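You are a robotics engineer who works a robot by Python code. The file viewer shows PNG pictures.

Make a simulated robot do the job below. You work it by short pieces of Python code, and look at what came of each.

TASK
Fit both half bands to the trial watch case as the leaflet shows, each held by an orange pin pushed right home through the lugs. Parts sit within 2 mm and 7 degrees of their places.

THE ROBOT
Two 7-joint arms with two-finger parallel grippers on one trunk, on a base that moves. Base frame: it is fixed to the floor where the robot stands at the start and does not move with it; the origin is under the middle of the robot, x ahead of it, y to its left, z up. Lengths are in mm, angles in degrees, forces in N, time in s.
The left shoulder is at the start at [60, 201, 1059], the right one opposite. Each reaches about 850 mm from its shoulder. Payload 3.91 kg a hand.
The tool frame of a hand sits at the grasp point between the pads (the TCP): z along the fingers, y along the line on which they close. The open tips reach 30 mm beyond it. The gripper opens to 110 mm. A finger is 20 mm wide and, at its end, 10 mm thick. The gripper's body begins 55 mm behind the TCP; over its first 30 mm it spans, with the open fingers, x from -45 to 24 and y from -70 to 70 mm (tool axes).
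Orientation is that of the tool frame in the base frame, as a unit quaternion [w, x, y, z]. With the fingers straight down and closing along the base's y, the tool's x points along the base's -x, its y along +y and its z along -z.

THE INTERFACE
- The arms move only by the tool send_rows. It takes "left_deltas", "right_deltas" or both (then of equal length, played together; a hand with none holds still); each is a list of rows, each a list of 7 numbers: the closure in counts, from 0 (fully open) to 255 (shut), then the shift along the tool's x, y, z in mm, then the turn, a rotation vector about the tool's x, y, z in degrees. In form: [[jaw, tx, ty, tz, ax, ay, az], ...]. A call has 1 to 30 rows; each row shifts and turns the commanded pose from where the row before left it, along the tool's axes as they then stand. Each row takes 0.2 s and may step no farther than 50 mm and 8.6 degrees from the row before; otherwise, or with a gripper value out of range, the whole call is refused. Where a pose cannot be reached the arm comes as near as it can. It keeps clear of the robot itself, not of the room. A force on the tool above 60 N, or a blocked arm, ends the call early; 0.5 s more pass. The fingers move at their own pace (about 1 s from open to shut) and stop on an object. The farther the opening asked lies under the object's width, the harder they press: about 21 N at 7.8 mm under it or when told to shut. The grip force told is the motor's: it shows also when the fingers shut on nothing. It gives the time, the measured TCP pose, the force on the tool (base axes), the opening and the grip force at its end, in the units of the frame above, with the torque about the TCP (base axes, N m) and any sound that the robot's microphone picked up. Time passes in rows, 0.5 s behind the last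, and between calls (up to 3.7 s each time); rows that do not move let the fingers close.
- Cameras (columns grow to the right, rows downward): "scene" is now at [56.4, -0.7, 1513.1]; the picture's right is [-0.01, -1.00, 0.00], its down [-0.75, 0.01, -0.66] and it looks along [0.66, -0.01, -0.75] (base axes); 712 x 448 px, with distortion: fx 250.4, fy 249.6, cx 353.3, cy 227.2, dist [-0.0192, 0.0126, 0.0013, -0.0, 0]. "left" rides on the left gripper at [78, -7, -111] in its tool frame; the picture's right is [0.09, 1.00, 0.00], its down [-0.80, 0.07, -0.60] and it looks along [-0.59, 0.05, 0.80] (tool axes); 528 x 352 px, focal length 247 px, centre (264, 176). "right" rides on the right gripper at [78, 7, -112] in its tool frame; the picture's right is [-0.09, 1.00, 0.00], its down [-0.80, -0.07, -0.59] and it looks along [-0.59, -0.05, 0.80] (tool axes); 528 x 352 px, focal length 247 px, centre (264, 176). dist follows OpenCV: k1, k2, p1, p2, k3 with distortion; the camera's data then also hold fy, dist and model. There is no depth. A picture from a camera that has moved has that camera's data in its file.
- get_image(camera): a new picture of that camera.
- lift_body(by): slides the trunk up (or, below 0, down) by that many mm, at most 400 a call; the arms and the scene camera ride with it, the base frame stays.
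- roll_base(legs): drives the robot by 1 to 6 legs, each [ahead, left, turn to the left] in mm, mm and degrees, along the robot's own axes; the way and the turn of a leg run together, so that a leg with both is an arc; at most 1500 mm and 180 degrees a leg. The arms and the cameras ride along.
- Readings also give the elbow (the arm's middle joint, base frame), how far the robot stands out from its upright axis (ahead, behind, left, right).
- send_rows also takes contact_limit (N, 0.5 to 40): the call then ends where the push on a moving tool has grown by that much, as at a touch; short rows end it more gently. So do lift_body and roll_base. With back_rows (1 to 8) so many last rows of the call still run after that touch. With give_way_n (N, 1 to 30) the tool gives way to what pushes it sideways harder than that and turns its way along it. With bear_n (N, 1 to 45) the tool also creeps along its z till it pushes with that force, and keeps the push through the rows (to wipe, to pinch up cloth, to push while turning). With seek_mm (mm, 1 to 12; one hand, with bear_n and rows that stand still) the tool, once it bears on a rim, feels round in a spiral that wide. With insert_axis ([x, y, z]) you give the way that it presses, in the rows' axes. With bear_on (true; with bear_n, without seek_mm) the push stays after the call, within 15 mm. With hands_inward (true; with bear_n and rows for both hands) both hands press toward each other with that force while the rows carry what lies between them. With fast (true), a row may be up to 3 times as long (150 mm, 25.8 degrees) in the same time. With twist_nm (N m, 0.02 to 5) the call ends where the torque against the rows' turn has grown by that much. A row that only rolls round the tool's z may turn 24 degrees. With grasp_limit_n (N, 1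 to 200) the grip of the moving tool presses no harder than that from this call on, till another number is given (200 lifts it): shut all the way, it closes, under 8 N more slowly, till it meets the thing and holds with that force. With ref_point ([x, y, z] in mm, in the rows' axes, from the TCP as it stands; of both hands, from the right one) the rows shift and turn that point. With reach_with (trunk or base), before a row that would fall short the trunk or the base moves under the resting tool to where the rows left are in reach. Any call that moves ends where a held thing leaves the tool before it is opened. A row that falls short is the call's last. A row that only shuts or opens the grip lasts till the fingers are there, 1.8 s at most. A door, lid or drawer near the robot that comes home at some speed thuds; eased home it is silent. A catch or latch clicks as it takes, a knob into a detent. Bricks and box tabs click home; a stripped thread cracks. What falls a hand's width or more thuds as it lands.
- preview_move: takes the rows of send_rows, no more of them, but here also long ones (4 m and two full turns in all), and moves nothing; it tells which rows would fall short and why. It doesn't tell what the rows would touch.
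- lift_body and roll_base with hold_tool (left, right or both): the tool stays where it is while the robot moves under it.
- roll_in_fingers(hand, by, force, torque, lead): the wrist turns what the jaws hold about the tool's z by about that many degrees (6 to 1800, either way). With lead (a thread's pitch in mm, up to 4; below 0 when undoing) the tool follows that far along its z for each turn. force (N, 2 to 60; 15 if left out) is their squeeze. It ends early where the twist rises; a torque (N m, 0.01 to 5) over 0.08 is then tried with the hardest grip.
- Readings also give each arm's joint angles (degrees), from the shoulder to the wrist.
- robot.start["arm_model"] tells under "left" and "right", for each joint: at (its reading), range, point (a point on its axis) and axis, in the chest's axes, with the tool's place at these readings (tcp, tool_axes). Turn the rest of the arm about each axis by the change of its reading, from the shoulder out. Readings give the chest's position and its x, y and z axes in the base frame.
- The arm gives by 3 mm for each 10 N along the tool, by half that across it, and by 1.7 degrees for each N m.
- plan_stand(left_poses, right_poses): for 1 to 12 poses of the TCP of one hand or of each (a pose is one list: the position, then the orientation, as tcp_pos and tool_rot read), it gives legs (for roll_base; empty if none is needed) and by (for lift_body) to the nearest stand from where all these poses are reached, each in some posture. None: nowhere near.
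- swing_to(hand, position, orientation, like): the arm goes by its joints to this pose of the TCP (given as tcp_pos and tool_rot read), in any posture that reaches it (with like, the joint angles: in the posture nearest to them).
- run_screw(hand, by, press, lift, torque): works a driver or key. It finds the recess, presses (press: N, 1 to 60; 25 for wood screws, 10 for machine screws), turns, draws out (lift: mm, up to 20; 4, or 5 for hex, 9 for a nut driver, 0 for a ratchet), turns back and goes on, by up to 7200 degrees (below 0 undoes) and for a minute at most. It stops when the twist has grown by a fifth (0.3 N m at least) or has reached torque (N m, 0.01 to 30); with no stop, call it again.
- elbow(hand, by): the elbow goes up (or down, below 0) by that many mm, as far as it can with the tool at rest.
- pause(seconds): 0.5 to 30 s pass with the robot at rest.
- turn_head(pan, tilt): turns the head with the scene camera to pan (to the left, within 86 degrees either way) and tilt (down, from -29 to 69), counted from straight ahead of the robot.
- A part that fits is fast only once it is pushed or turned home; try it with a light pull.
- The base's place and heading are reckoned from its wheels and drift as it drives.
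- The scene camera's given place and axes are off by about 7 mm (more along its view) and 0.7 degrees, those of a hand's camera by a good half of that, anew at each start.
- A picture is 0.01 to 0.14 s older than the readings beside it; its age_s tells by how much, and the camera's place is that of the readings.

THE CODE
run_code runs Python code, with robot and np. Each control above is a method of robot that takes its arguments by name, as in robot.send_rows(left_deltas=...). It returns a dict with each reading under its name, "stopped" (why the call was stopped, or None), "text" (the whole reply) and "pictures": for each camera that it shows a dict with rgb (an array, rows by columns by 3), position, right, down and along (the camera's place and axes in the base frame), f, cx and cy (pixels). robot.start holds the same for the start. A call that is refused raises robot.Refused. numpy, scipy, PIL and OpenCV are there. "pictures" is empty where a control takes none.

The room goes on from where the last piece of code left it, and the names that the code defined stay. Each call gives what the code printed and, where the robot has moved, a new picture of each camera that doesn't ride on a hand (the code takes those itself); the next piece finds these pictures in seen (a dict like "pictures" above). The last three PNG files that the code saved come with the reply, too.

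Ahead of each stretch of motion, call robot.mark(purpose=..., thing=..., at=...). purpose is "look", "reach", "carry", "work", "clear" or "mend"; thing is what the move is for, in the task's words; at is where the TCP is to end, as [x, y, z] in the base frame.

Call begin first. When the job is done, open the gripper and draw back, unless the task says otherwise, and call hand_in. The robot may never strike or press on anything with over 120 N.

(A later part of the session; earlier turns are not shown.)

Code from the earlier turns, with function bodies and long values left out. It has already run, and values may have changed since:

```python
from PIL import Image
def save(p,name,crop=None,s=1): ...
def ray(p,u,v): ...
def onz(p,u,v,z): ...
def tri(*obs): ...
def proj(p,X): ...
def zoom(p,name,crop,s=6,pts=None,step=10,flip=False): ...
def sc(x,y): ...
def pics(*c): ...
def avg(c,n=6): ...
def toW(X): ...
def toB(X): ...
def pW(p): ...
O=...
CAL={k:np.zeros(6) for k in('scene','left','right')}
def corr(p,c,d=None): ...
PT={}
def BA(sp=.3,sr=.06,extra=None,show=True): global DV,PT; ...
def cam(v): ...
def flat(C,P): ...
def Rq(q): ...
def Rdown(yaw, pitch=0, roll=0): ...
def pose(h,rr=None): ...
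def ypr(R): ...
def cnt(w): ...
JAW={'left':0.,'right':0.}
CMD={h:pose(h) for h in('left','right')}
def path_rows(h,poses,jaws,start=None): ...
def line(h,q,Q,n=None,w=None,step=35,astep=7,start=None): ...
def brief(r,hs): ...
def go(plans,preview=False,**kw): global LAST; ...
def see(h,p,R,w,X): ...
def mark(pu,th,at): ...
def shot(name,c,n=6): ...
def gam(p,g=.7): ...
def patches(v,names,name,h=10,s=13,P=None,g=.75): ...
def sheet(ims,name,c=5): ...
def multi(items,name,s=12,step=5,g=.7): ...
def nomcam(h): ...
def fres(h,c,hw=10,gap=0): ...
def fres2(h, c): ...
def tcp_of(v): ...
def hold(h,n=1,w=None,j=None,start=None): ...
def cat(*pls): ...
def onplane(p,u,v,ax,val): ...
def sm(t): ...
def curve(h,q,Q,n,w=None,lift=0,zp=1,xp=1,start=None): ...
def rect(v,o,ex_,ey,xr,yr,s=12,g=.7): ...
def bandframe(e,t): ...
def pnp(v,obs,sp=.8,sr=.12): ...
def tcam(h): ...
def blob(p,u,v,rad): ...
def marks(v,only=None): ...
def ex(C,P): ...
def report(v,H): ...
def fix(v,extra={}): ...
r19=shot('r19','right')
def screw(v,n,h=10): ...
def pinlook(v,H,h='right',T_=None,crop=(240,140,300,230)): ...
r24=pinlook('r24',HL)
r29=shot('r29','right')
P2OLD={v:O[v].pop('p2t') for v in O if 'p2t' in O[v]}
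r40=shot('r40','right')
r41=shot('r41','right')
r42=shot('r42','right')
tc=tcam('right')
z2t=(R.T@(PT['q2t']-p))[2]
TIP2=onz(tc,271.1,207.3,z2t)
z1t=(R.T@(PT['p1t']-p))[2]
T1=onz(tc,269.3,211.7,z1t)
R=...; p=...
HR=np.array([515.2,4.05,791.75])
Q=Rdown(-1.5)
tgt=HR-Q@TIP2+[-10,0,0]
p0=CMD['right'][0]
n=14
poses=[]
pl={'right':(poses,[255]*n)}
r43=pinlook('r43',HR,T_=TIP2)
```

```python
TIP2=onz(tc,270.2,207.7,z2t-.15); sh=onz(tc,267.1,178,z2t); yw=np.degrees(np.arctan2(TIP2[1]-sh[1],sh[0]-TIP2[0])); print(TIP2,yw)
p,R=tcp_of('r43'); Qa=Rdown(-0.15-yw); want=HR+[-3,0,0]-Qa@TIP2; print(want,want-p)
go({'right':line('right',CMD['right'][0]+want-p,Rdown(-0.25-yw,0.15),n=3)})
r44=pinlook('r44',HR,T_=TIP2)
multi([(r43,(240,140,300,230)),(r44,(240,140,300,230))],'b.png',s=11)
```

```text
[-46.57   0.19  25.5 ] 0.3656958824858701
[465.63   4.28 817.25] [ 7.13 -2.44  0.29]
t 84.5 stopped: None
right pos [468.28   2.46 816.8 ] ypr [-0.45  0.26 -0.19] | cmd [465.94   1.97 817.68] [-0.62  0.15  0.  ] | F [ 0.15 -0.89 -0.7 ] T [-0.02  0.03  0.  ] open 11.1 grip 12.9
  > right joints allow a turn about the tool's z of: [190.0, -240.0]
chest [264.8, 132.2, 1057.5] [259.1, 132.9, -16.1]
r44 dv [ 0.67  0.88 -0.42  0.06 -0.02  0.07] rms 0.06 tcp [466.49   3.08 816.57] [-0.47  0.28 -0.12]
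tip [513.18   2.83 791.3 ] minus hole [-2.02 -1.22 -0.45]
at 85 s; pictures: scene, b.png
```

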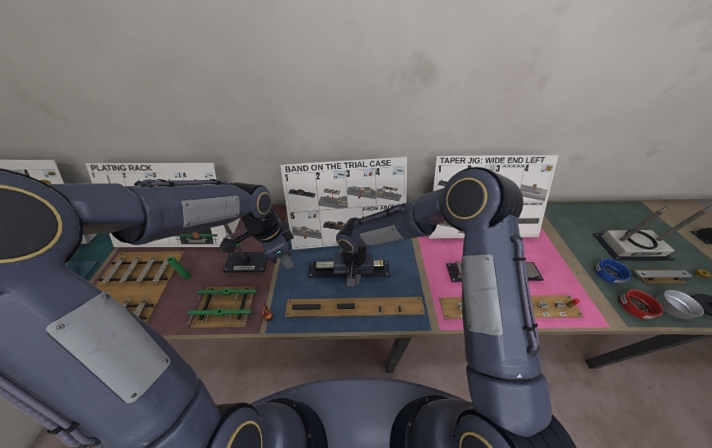

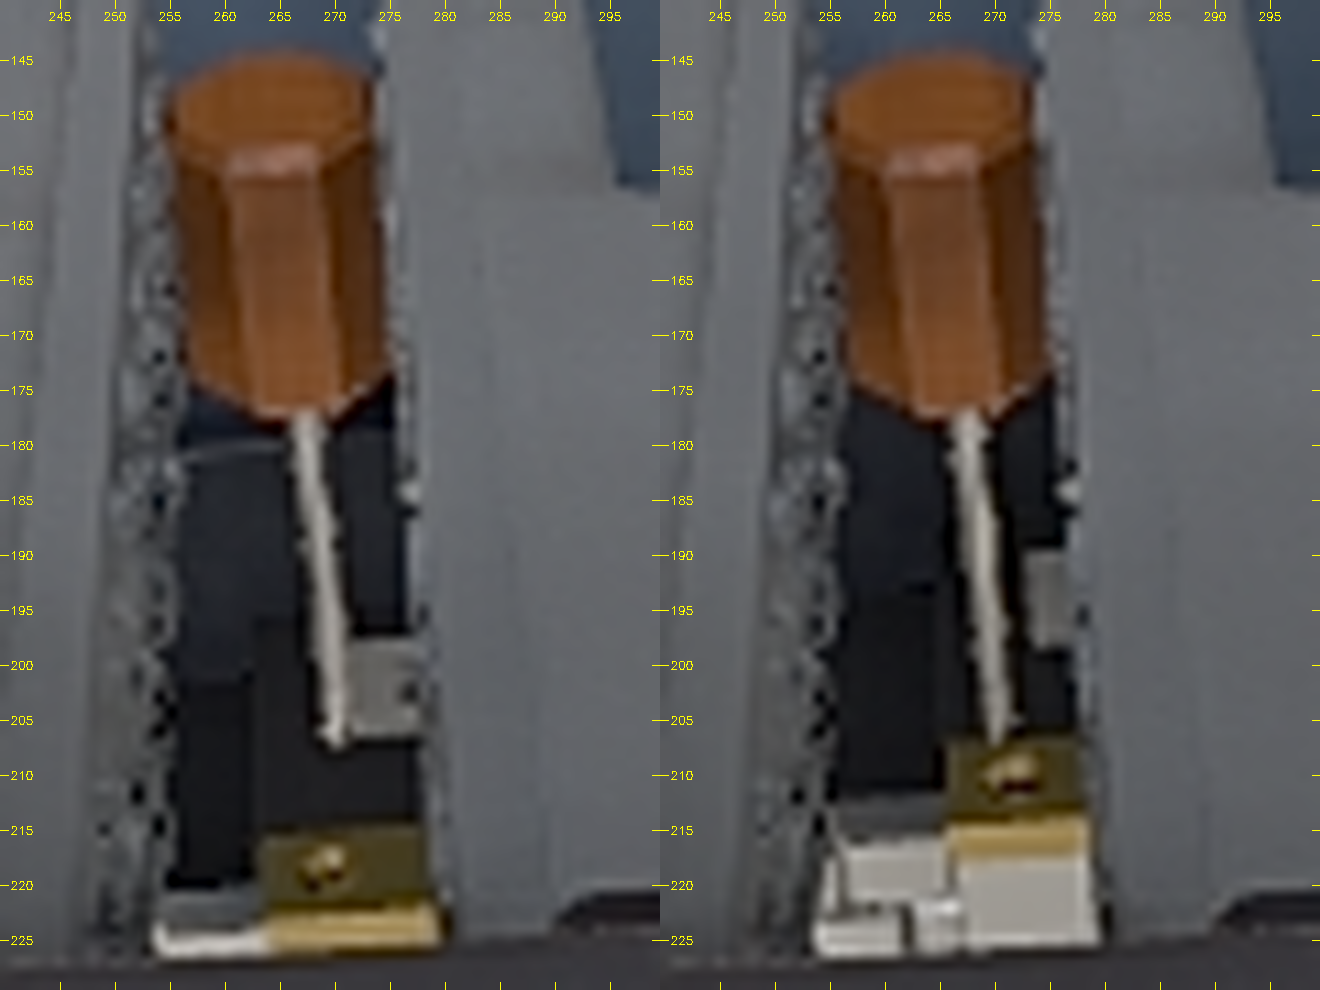

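```python
mark('work','second orange pin',(499.7,4.2,817.2))
c0,Q=CMD['right']; Q=Rdown(-0.62,0.0)
poses=[(c0+[x,1.0,.6],Q) for x in (0.5,1.8,3,4.3,5.6,7,8.5,10,12,14)]
go({'right':(poses,[255]*len(poses))},contact_limit=5)
r45=pinlook('r45',HR,T_=TIP2)
multi([(r44,(240,140,300,230)),(r45,(240,140,300,230))],'b.png',s=11)
```

```text
t 86.8 stopped: None
right pos [480.89   3.5  816.5 ] ypr [-0.58  0.15 -0.21] | cmd [479.94   2.97 818.28] [-0.62 -0.    0.  ] | F [ 1.2  -1.63  0.2 ] T [-0.    0.01 -0.04] open 11.1 grip 12.7
  > right joints allow a turn about the tool's z of: [190.0, -240.0]
chest [264.8, 132.1, 1057.5] [259.0, 132.9, -16.1]
r45 dv [-0.78 -0.33  0.23 -0.05  0.04  0.02] rms 0.05 tcp [479.56   4.68 817.06] [-0.63  0.15 -0.23]
tip [526.2    4.26 791.69] minus hole [11.    0.21 -0.06]
at 87 s; pictures: scene, b.png
```

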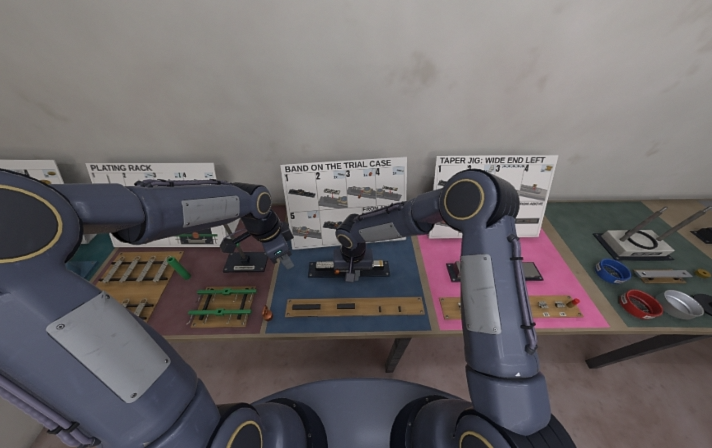

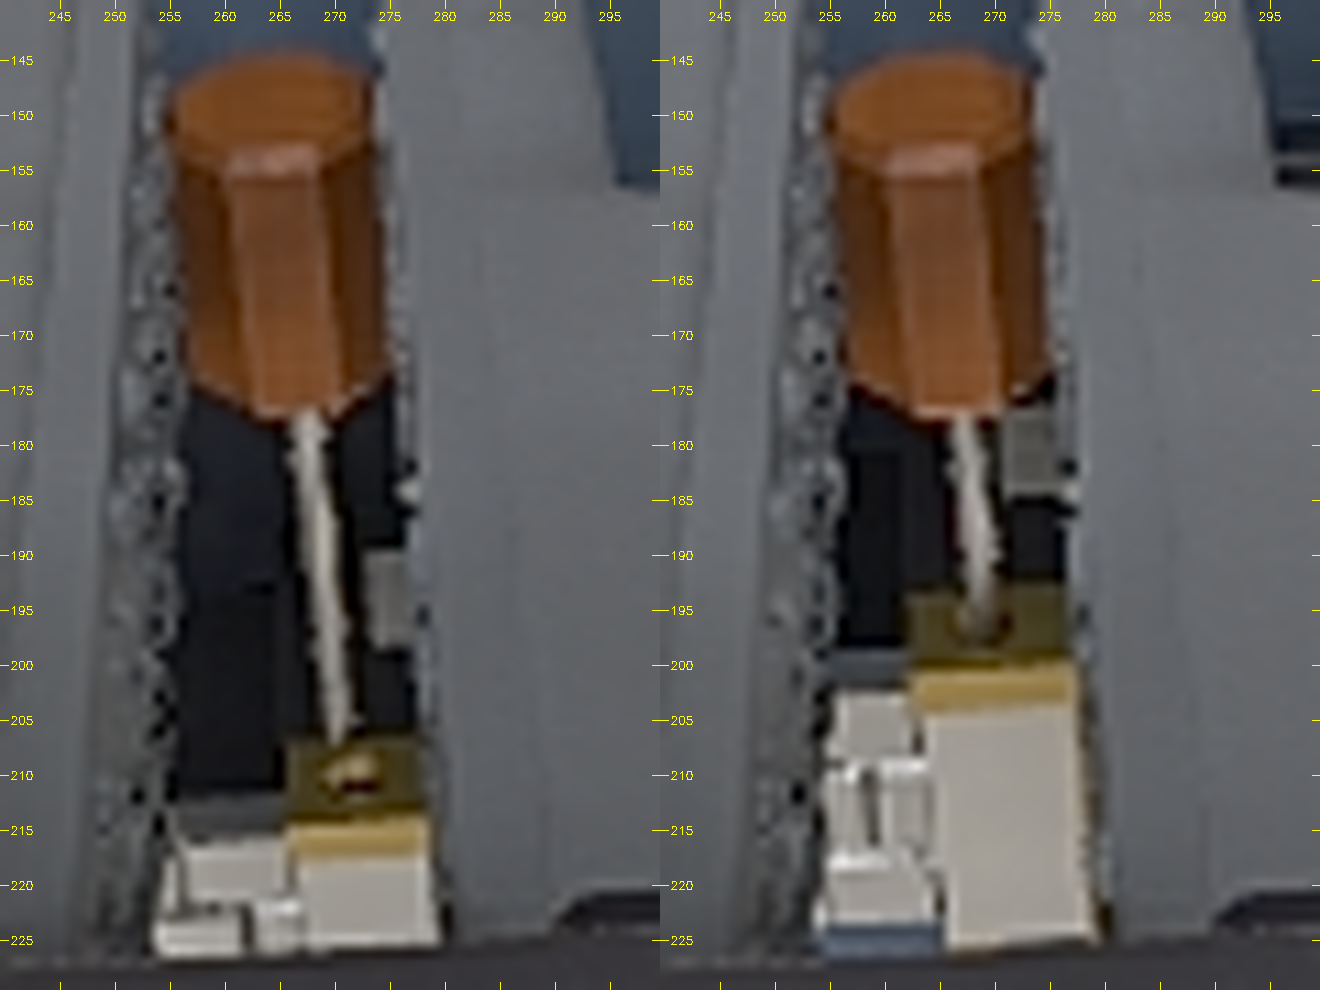

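```python
c0,Q=CMD['right']
poses=[(c0+[x,-.2,0],Q) for x in (3,6,9,12,14,16,18,20,21.5,23,24.5,25.5,25.5,25.5)]
go({'right':(poses,[255]*len(poses))},contact_limit=18,grasp_limit_n=20)
r46=pinlook('r46',HR,T_=TIP2)
multi([(r24,(240,140,300,230)),(r46,(240,140,300,230))],'b.png',s=11)
```

```text
t 89.8 stopped: None
right pos [501.43   4.11 816.9 ] ypr [-0.45 -0.74 -0.46] | cmd [505.44   2.77 818.28] [-0.62 -0.    0.  ] | F [-12.4    0.06   1.7 ] T [-0.02  0.24 -0.03] open 11.1 grip 12.6
  > left_mean force: [0.4, 0.07, 0.4]
  > right_mean force: [-10.81, 1.83, 1.0]
  > right joints allow a turn about the tool's z of: [180.0, -240.0]
chest [263.5, 133.2, 1056.2] [258.9, 132.9, -16.1]
r46 dv [-0.24 -0.25 -0.93 -0.05  0.05  0.02] rms 0.05 tcp [500.16   4.15 817.56] [-0.45 -0.71 -0.36]
tip [546.41   3.82 791.48] minus hole [31.21 -0.23 -0.27]
at 90 s; pictures: scene, b.png
```

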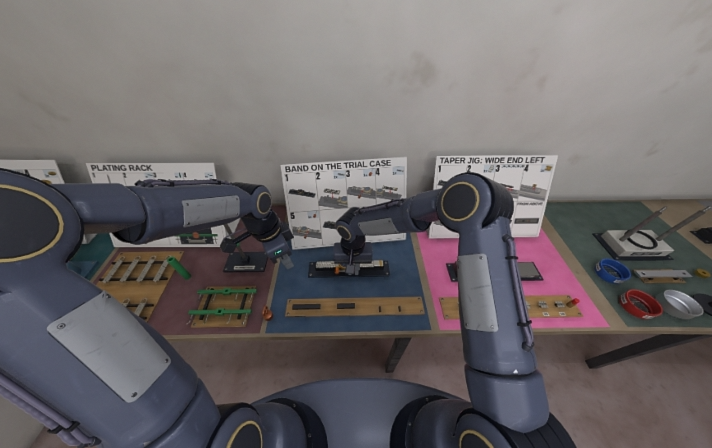

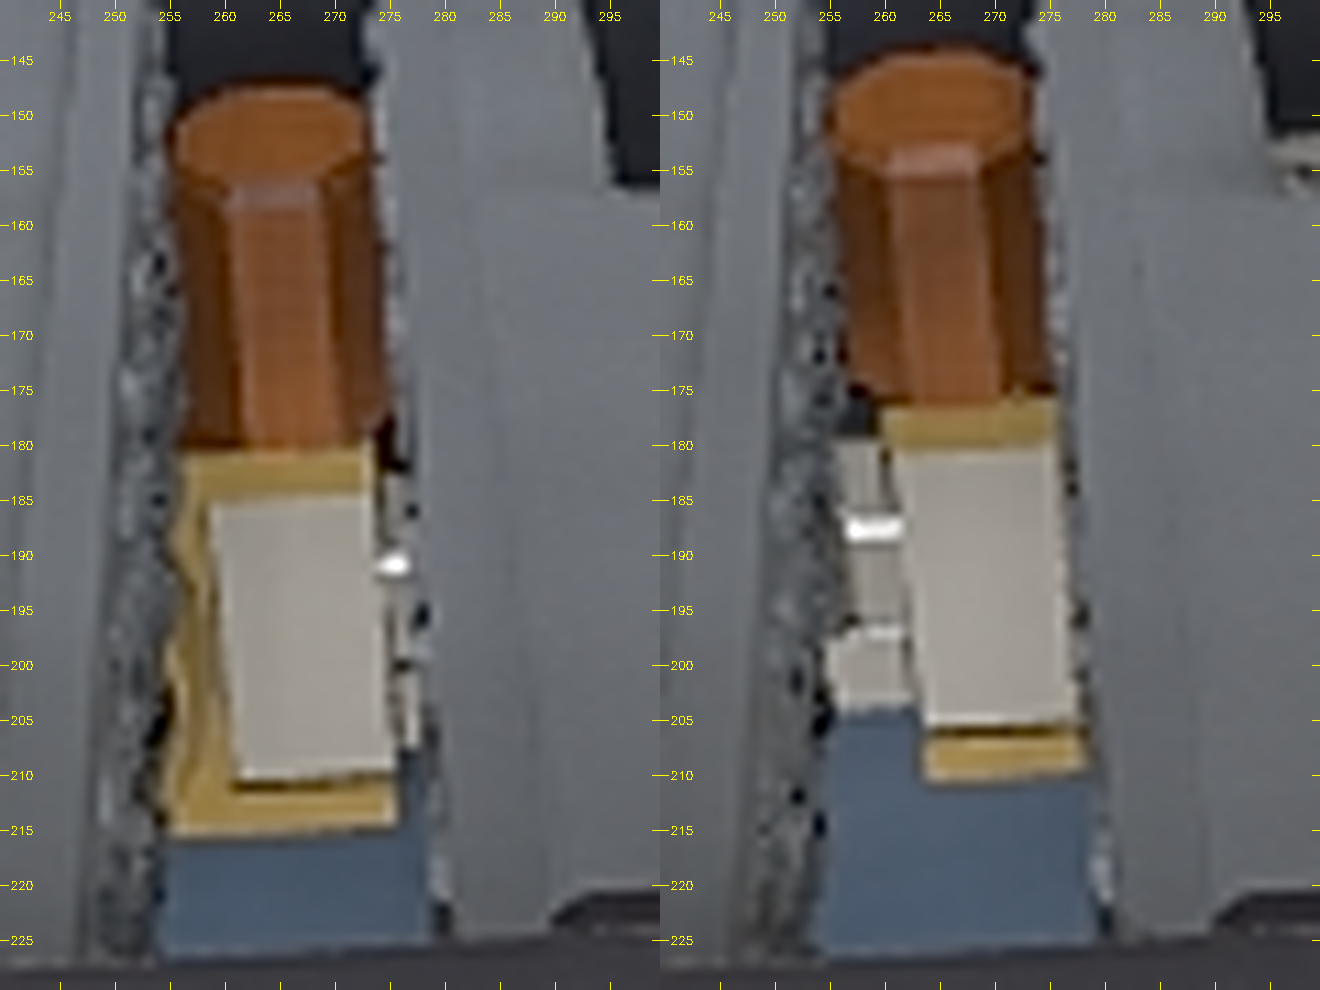

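```python
c0,Q=CMD['right']
poses=[(np.array([x,c0[1],c0[2]-.4]),Q) for x in (502.5,500.4,499.1,499.1,499.1,499.1)]
go({'right':(poses,[255]*len(poses))})
r47=pinlook('r47',HR,T_=TIP2)
multi([(r46,(240,140,300,230)),(r47,(240,140,300,230))],'b.png',s=11)
```

```text
t 91.1 stopped: None
right pos [499.87   4.81 817.9 ] ypr [-0.58  0.03 -0.23] | cmd [499.1    2.77 817.88] [-0.62 -0.    0.  ] | F [-0.03  0.1  -1.6 ] T [0.02 0.01 0.01] open 11.1 grip 12.4
  > left_mean force: [0.29, -0.1, 0.13]
  > right_mean force: [0.35, 0.07, -0.79]
  > right joints allow a turn about the tool's z of: [180.0, -240.0]
chest [265.5, 133.4, 1058.1] [259.2, 132.9, -16.1]
r47 dv [-0.12  0.11 -0.17 -0.01  0.01  0.04] rms 0.03 tcp [498.79   4.52 817.44] [-0.51 -0.01 -0.21]
tip [545.36   4.2  791.94] minus hole [30.16  0.15  0.19]
at 91 s; pictures: scene, b.png
```

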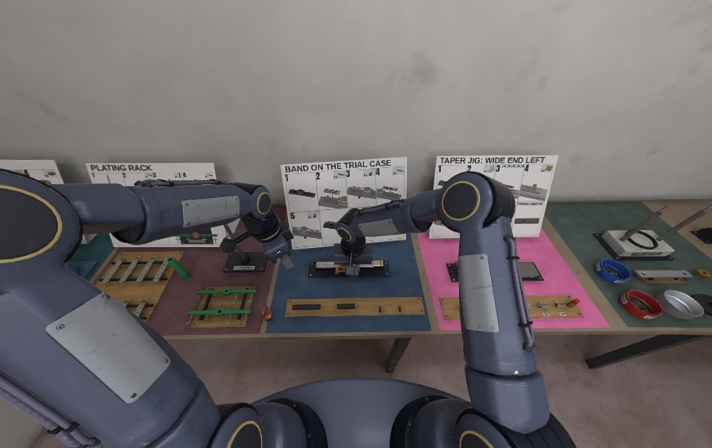

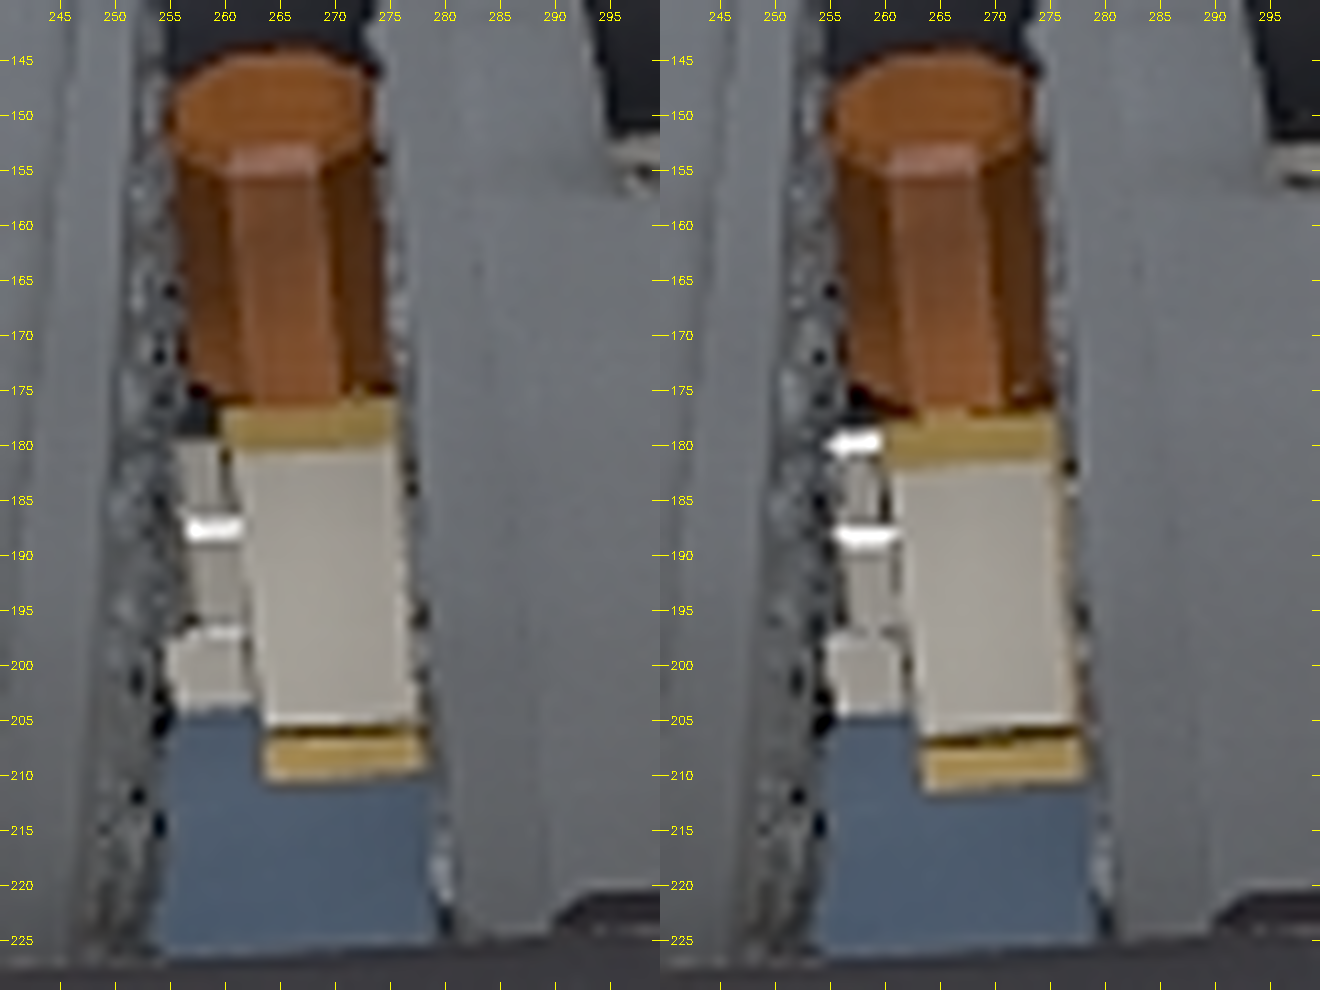

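```python
c0,Q=CMD['right']
poses=[(np.array([x,c0[1],c0[2]]),Q) for x in (501.5,503.3,503.3,501.0,501.0)]
go({'right':(poses,[255]*4+[cnt(17)])})
r48=pinlook('r48',HR,T_=TIP2)
multi([(r46,(240,140,300,230)),(r48,(240,140,300,230))],'b.png',s=11)
```

```text
t 92.6 stopped: None
right pos [502.33   3.13 816.3 ] ypr [-0.45  0.16 -0.32] | cmd [501.     2.77 817.88] [-0.62 -0.    0.  ] | F [-0.26 -1.64  0.4 ] T [-0.05  0.05 -0.02] open 16.8 grip 0.0
  > right joints allow a turn about the tool's z of: [180.0, -240.0]
chest [265.3, 133.4, 1058.1] [259.1, 132.8, -16.1]
r48 dv [-0.78 -0.16  0.83 -0.03  0.02  0.04] rms 0.07 tcp [501.08   3.68 816.99] [-0.43  0.16 -0.35]
tip [547.72   3.37 791.62] minus hole [32.52 -0.68 -0.13]
at 93 s; pictures: scene, b.png
```

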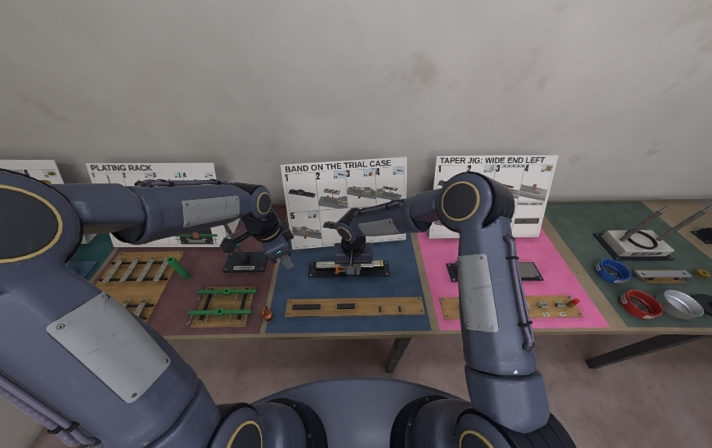

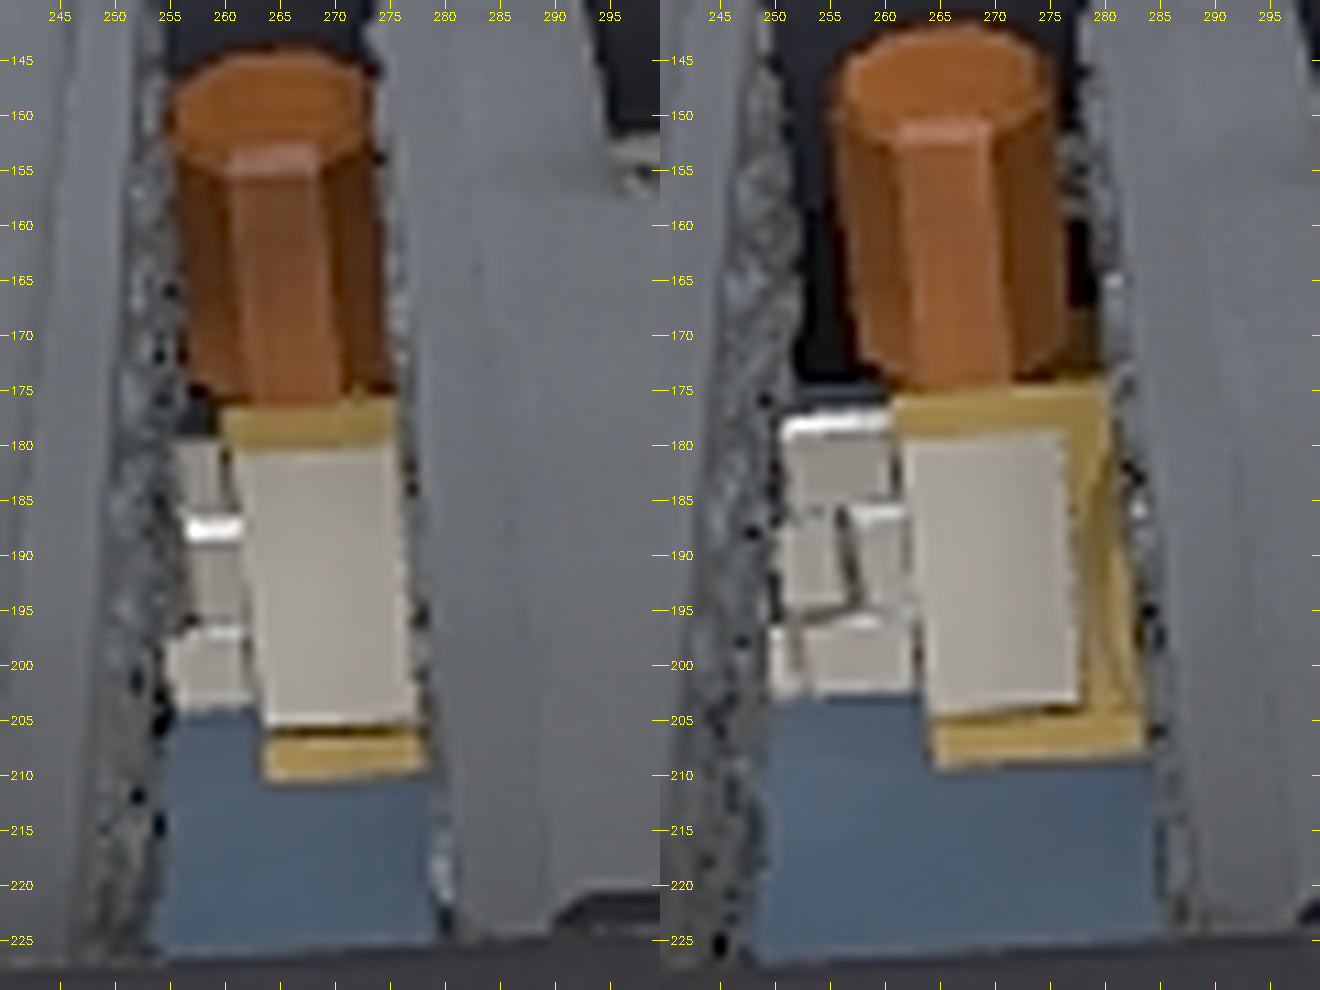

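```python
c0,Q=CMD['right']
mark('clear','second orange pin',(470,-10,925))
go({'right':([(c0+[-.7,.4,7],Q),(c0+[-2,.4,17],Q),(c0+[-7,-1,38],Q),(c0+[-16,-5,65],Q),(c0+[-26,-10,92],Q),(c0+[-31,-13,107],Q)],[JAW['right']]*3+[0]*3)})
r49=shot('r49','right'); l49=shot('l49','left'); s49=shot('s49','scene'); fix('r49'); fix('l49')
o=np.array([530.,30.5,0])
Image.fromarray(np.vstack([rect(v,o+[0,0,z],np.array([0,-1.,0]),np.array([-1.,0,0]),(-110,140),(-25,45),s=5.5) for v,z in(('r49',794),('l49',794))])).save('a.png')
zoom(gam(r49),'b.png',(255,115,345,170),13,step=5,flip=True)
zoom(gam(l49,.85),'c.png',(215,135,295,215),12,step=5)
```

```text
t 94.5 stopped: None
right pos [468.57  -7.55 923.8 ] ypr [-0.22  0.13 -0.1 ] | cmd [470.   -10.23 924.88] [-0.62 -0.    0.  ] | F [0.97 0.59 0.  ] T [0.01 0.02 0.02] open 109.5 grip 0.1
  > right joints allow a turn about the tool's z of: [190.0, -240.0]
chest [265.1, 133.4, 1058.6] [259.1, 132.9, -16.1]
r49 dv [ 0.05 -0.26 -0.5  -0.04  0.04 -0.  ] rms 0.34 tcp [468.86  -8.31 924.85] [-0.37  0.03 -0.08]
10 marks
r49 dv [-0.24 -0.33 -0.29 -0.04  0.04 -0.  ] rms 0.2 tcp [468.56  -8.37 925.07] [-0.38  0.04 -0.08]
l49 dv [ 0.66  0.09  0.22 -0.01 -0.08  0.07] rms 0.11 tcp [452.88 186.12 960.19] [-62.24   7.98  -0.34]
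1 marks
l49 dv [ 0.66  0.09  0.22 -0.01 -0.08  0.07] rms 0.11 tcp [452.88 186.12 960.19] [-62.24   7.98  -0.34]
at 95 s; pictures: scene, a.png, b.png, c.png
```

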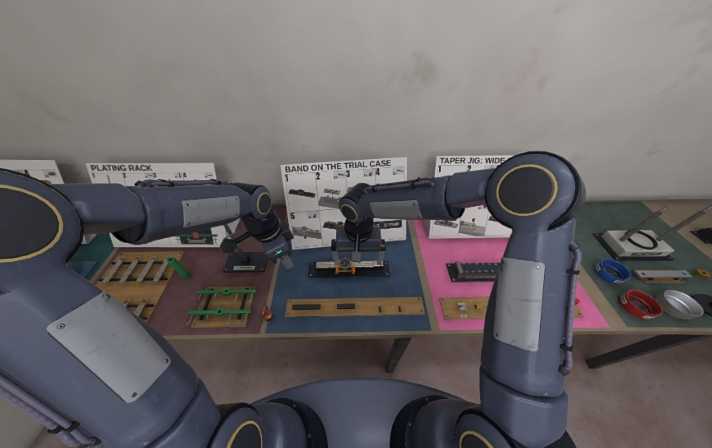

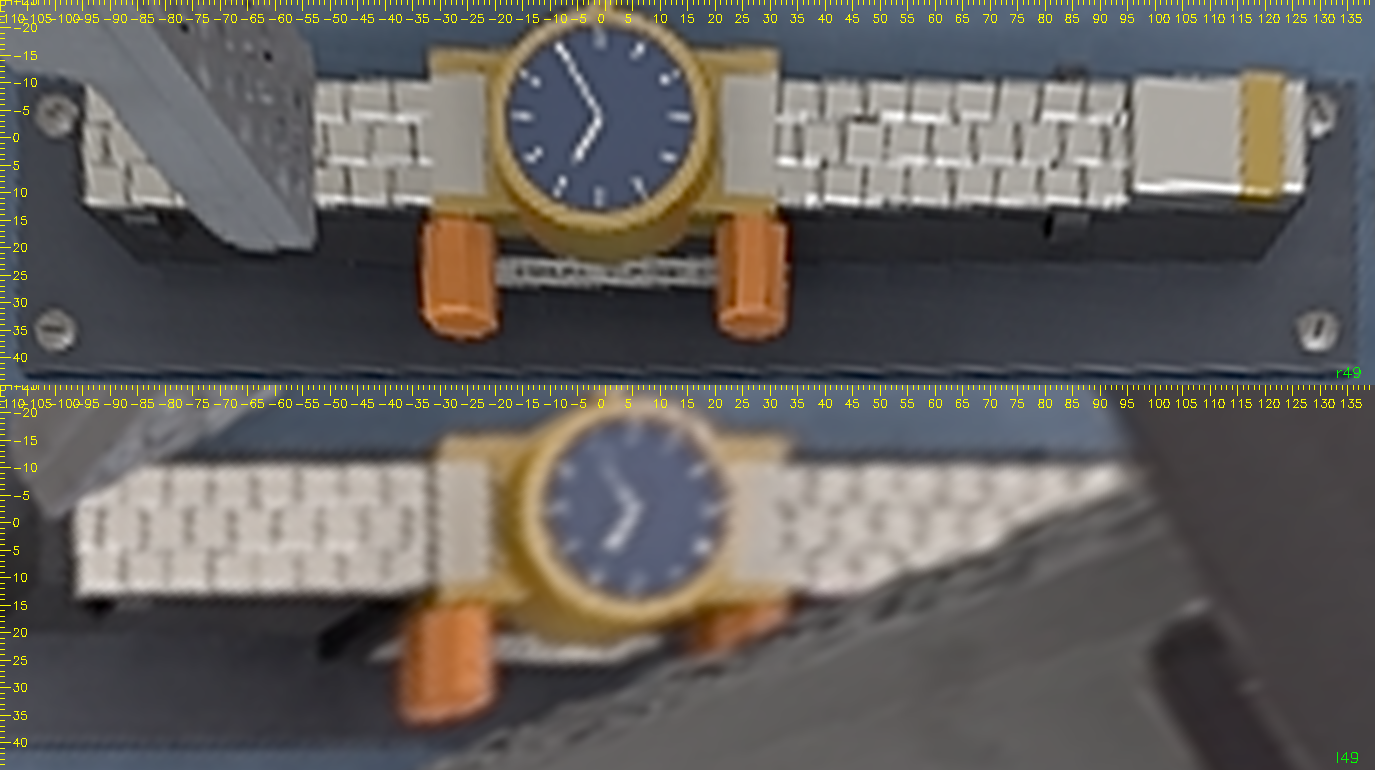

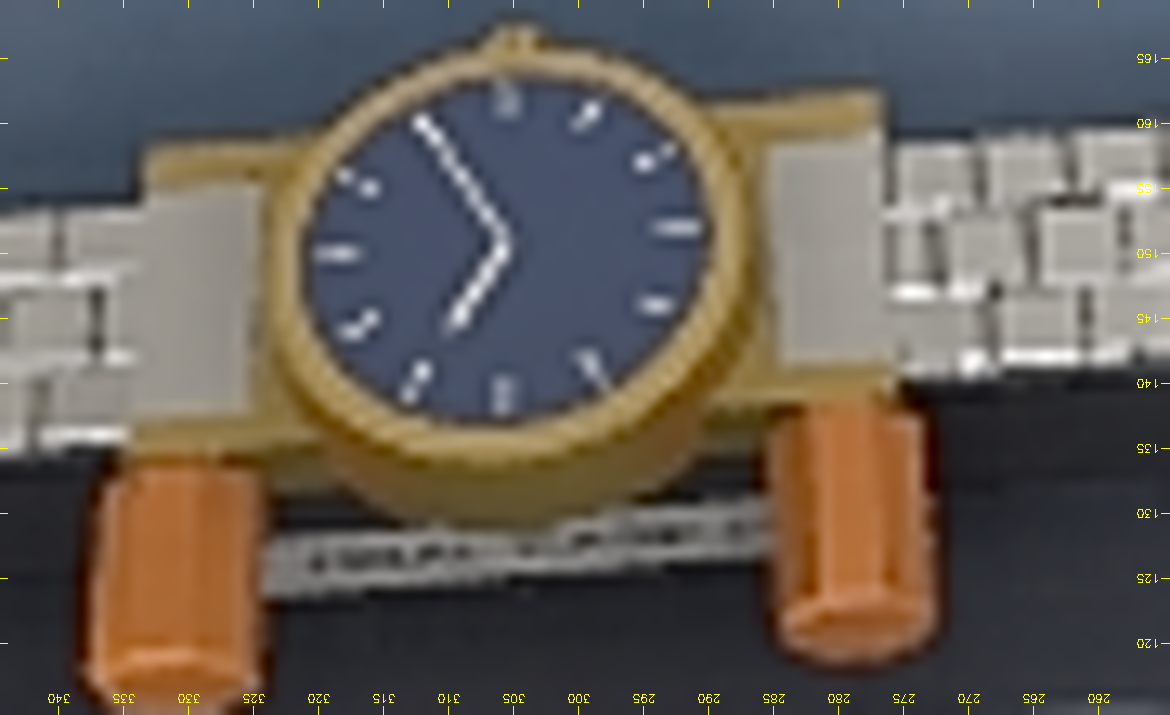

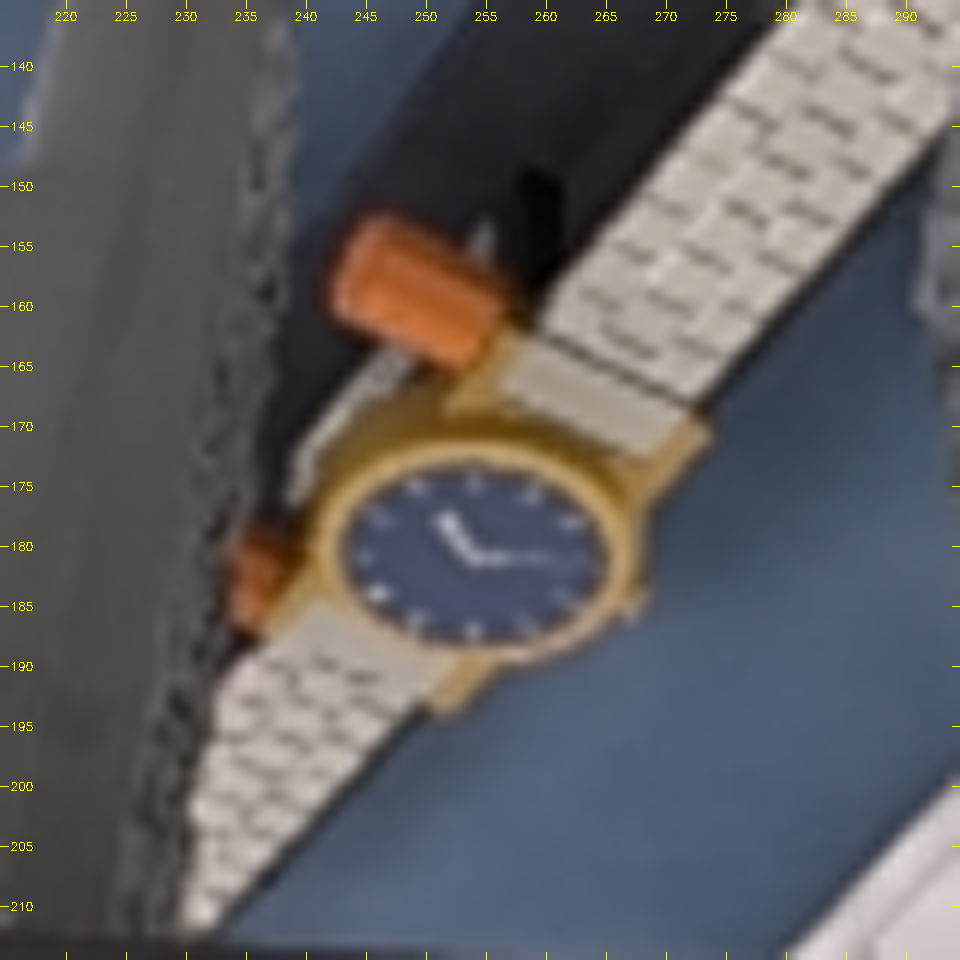

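Request:
hand_in()

```text
Handed in.
```

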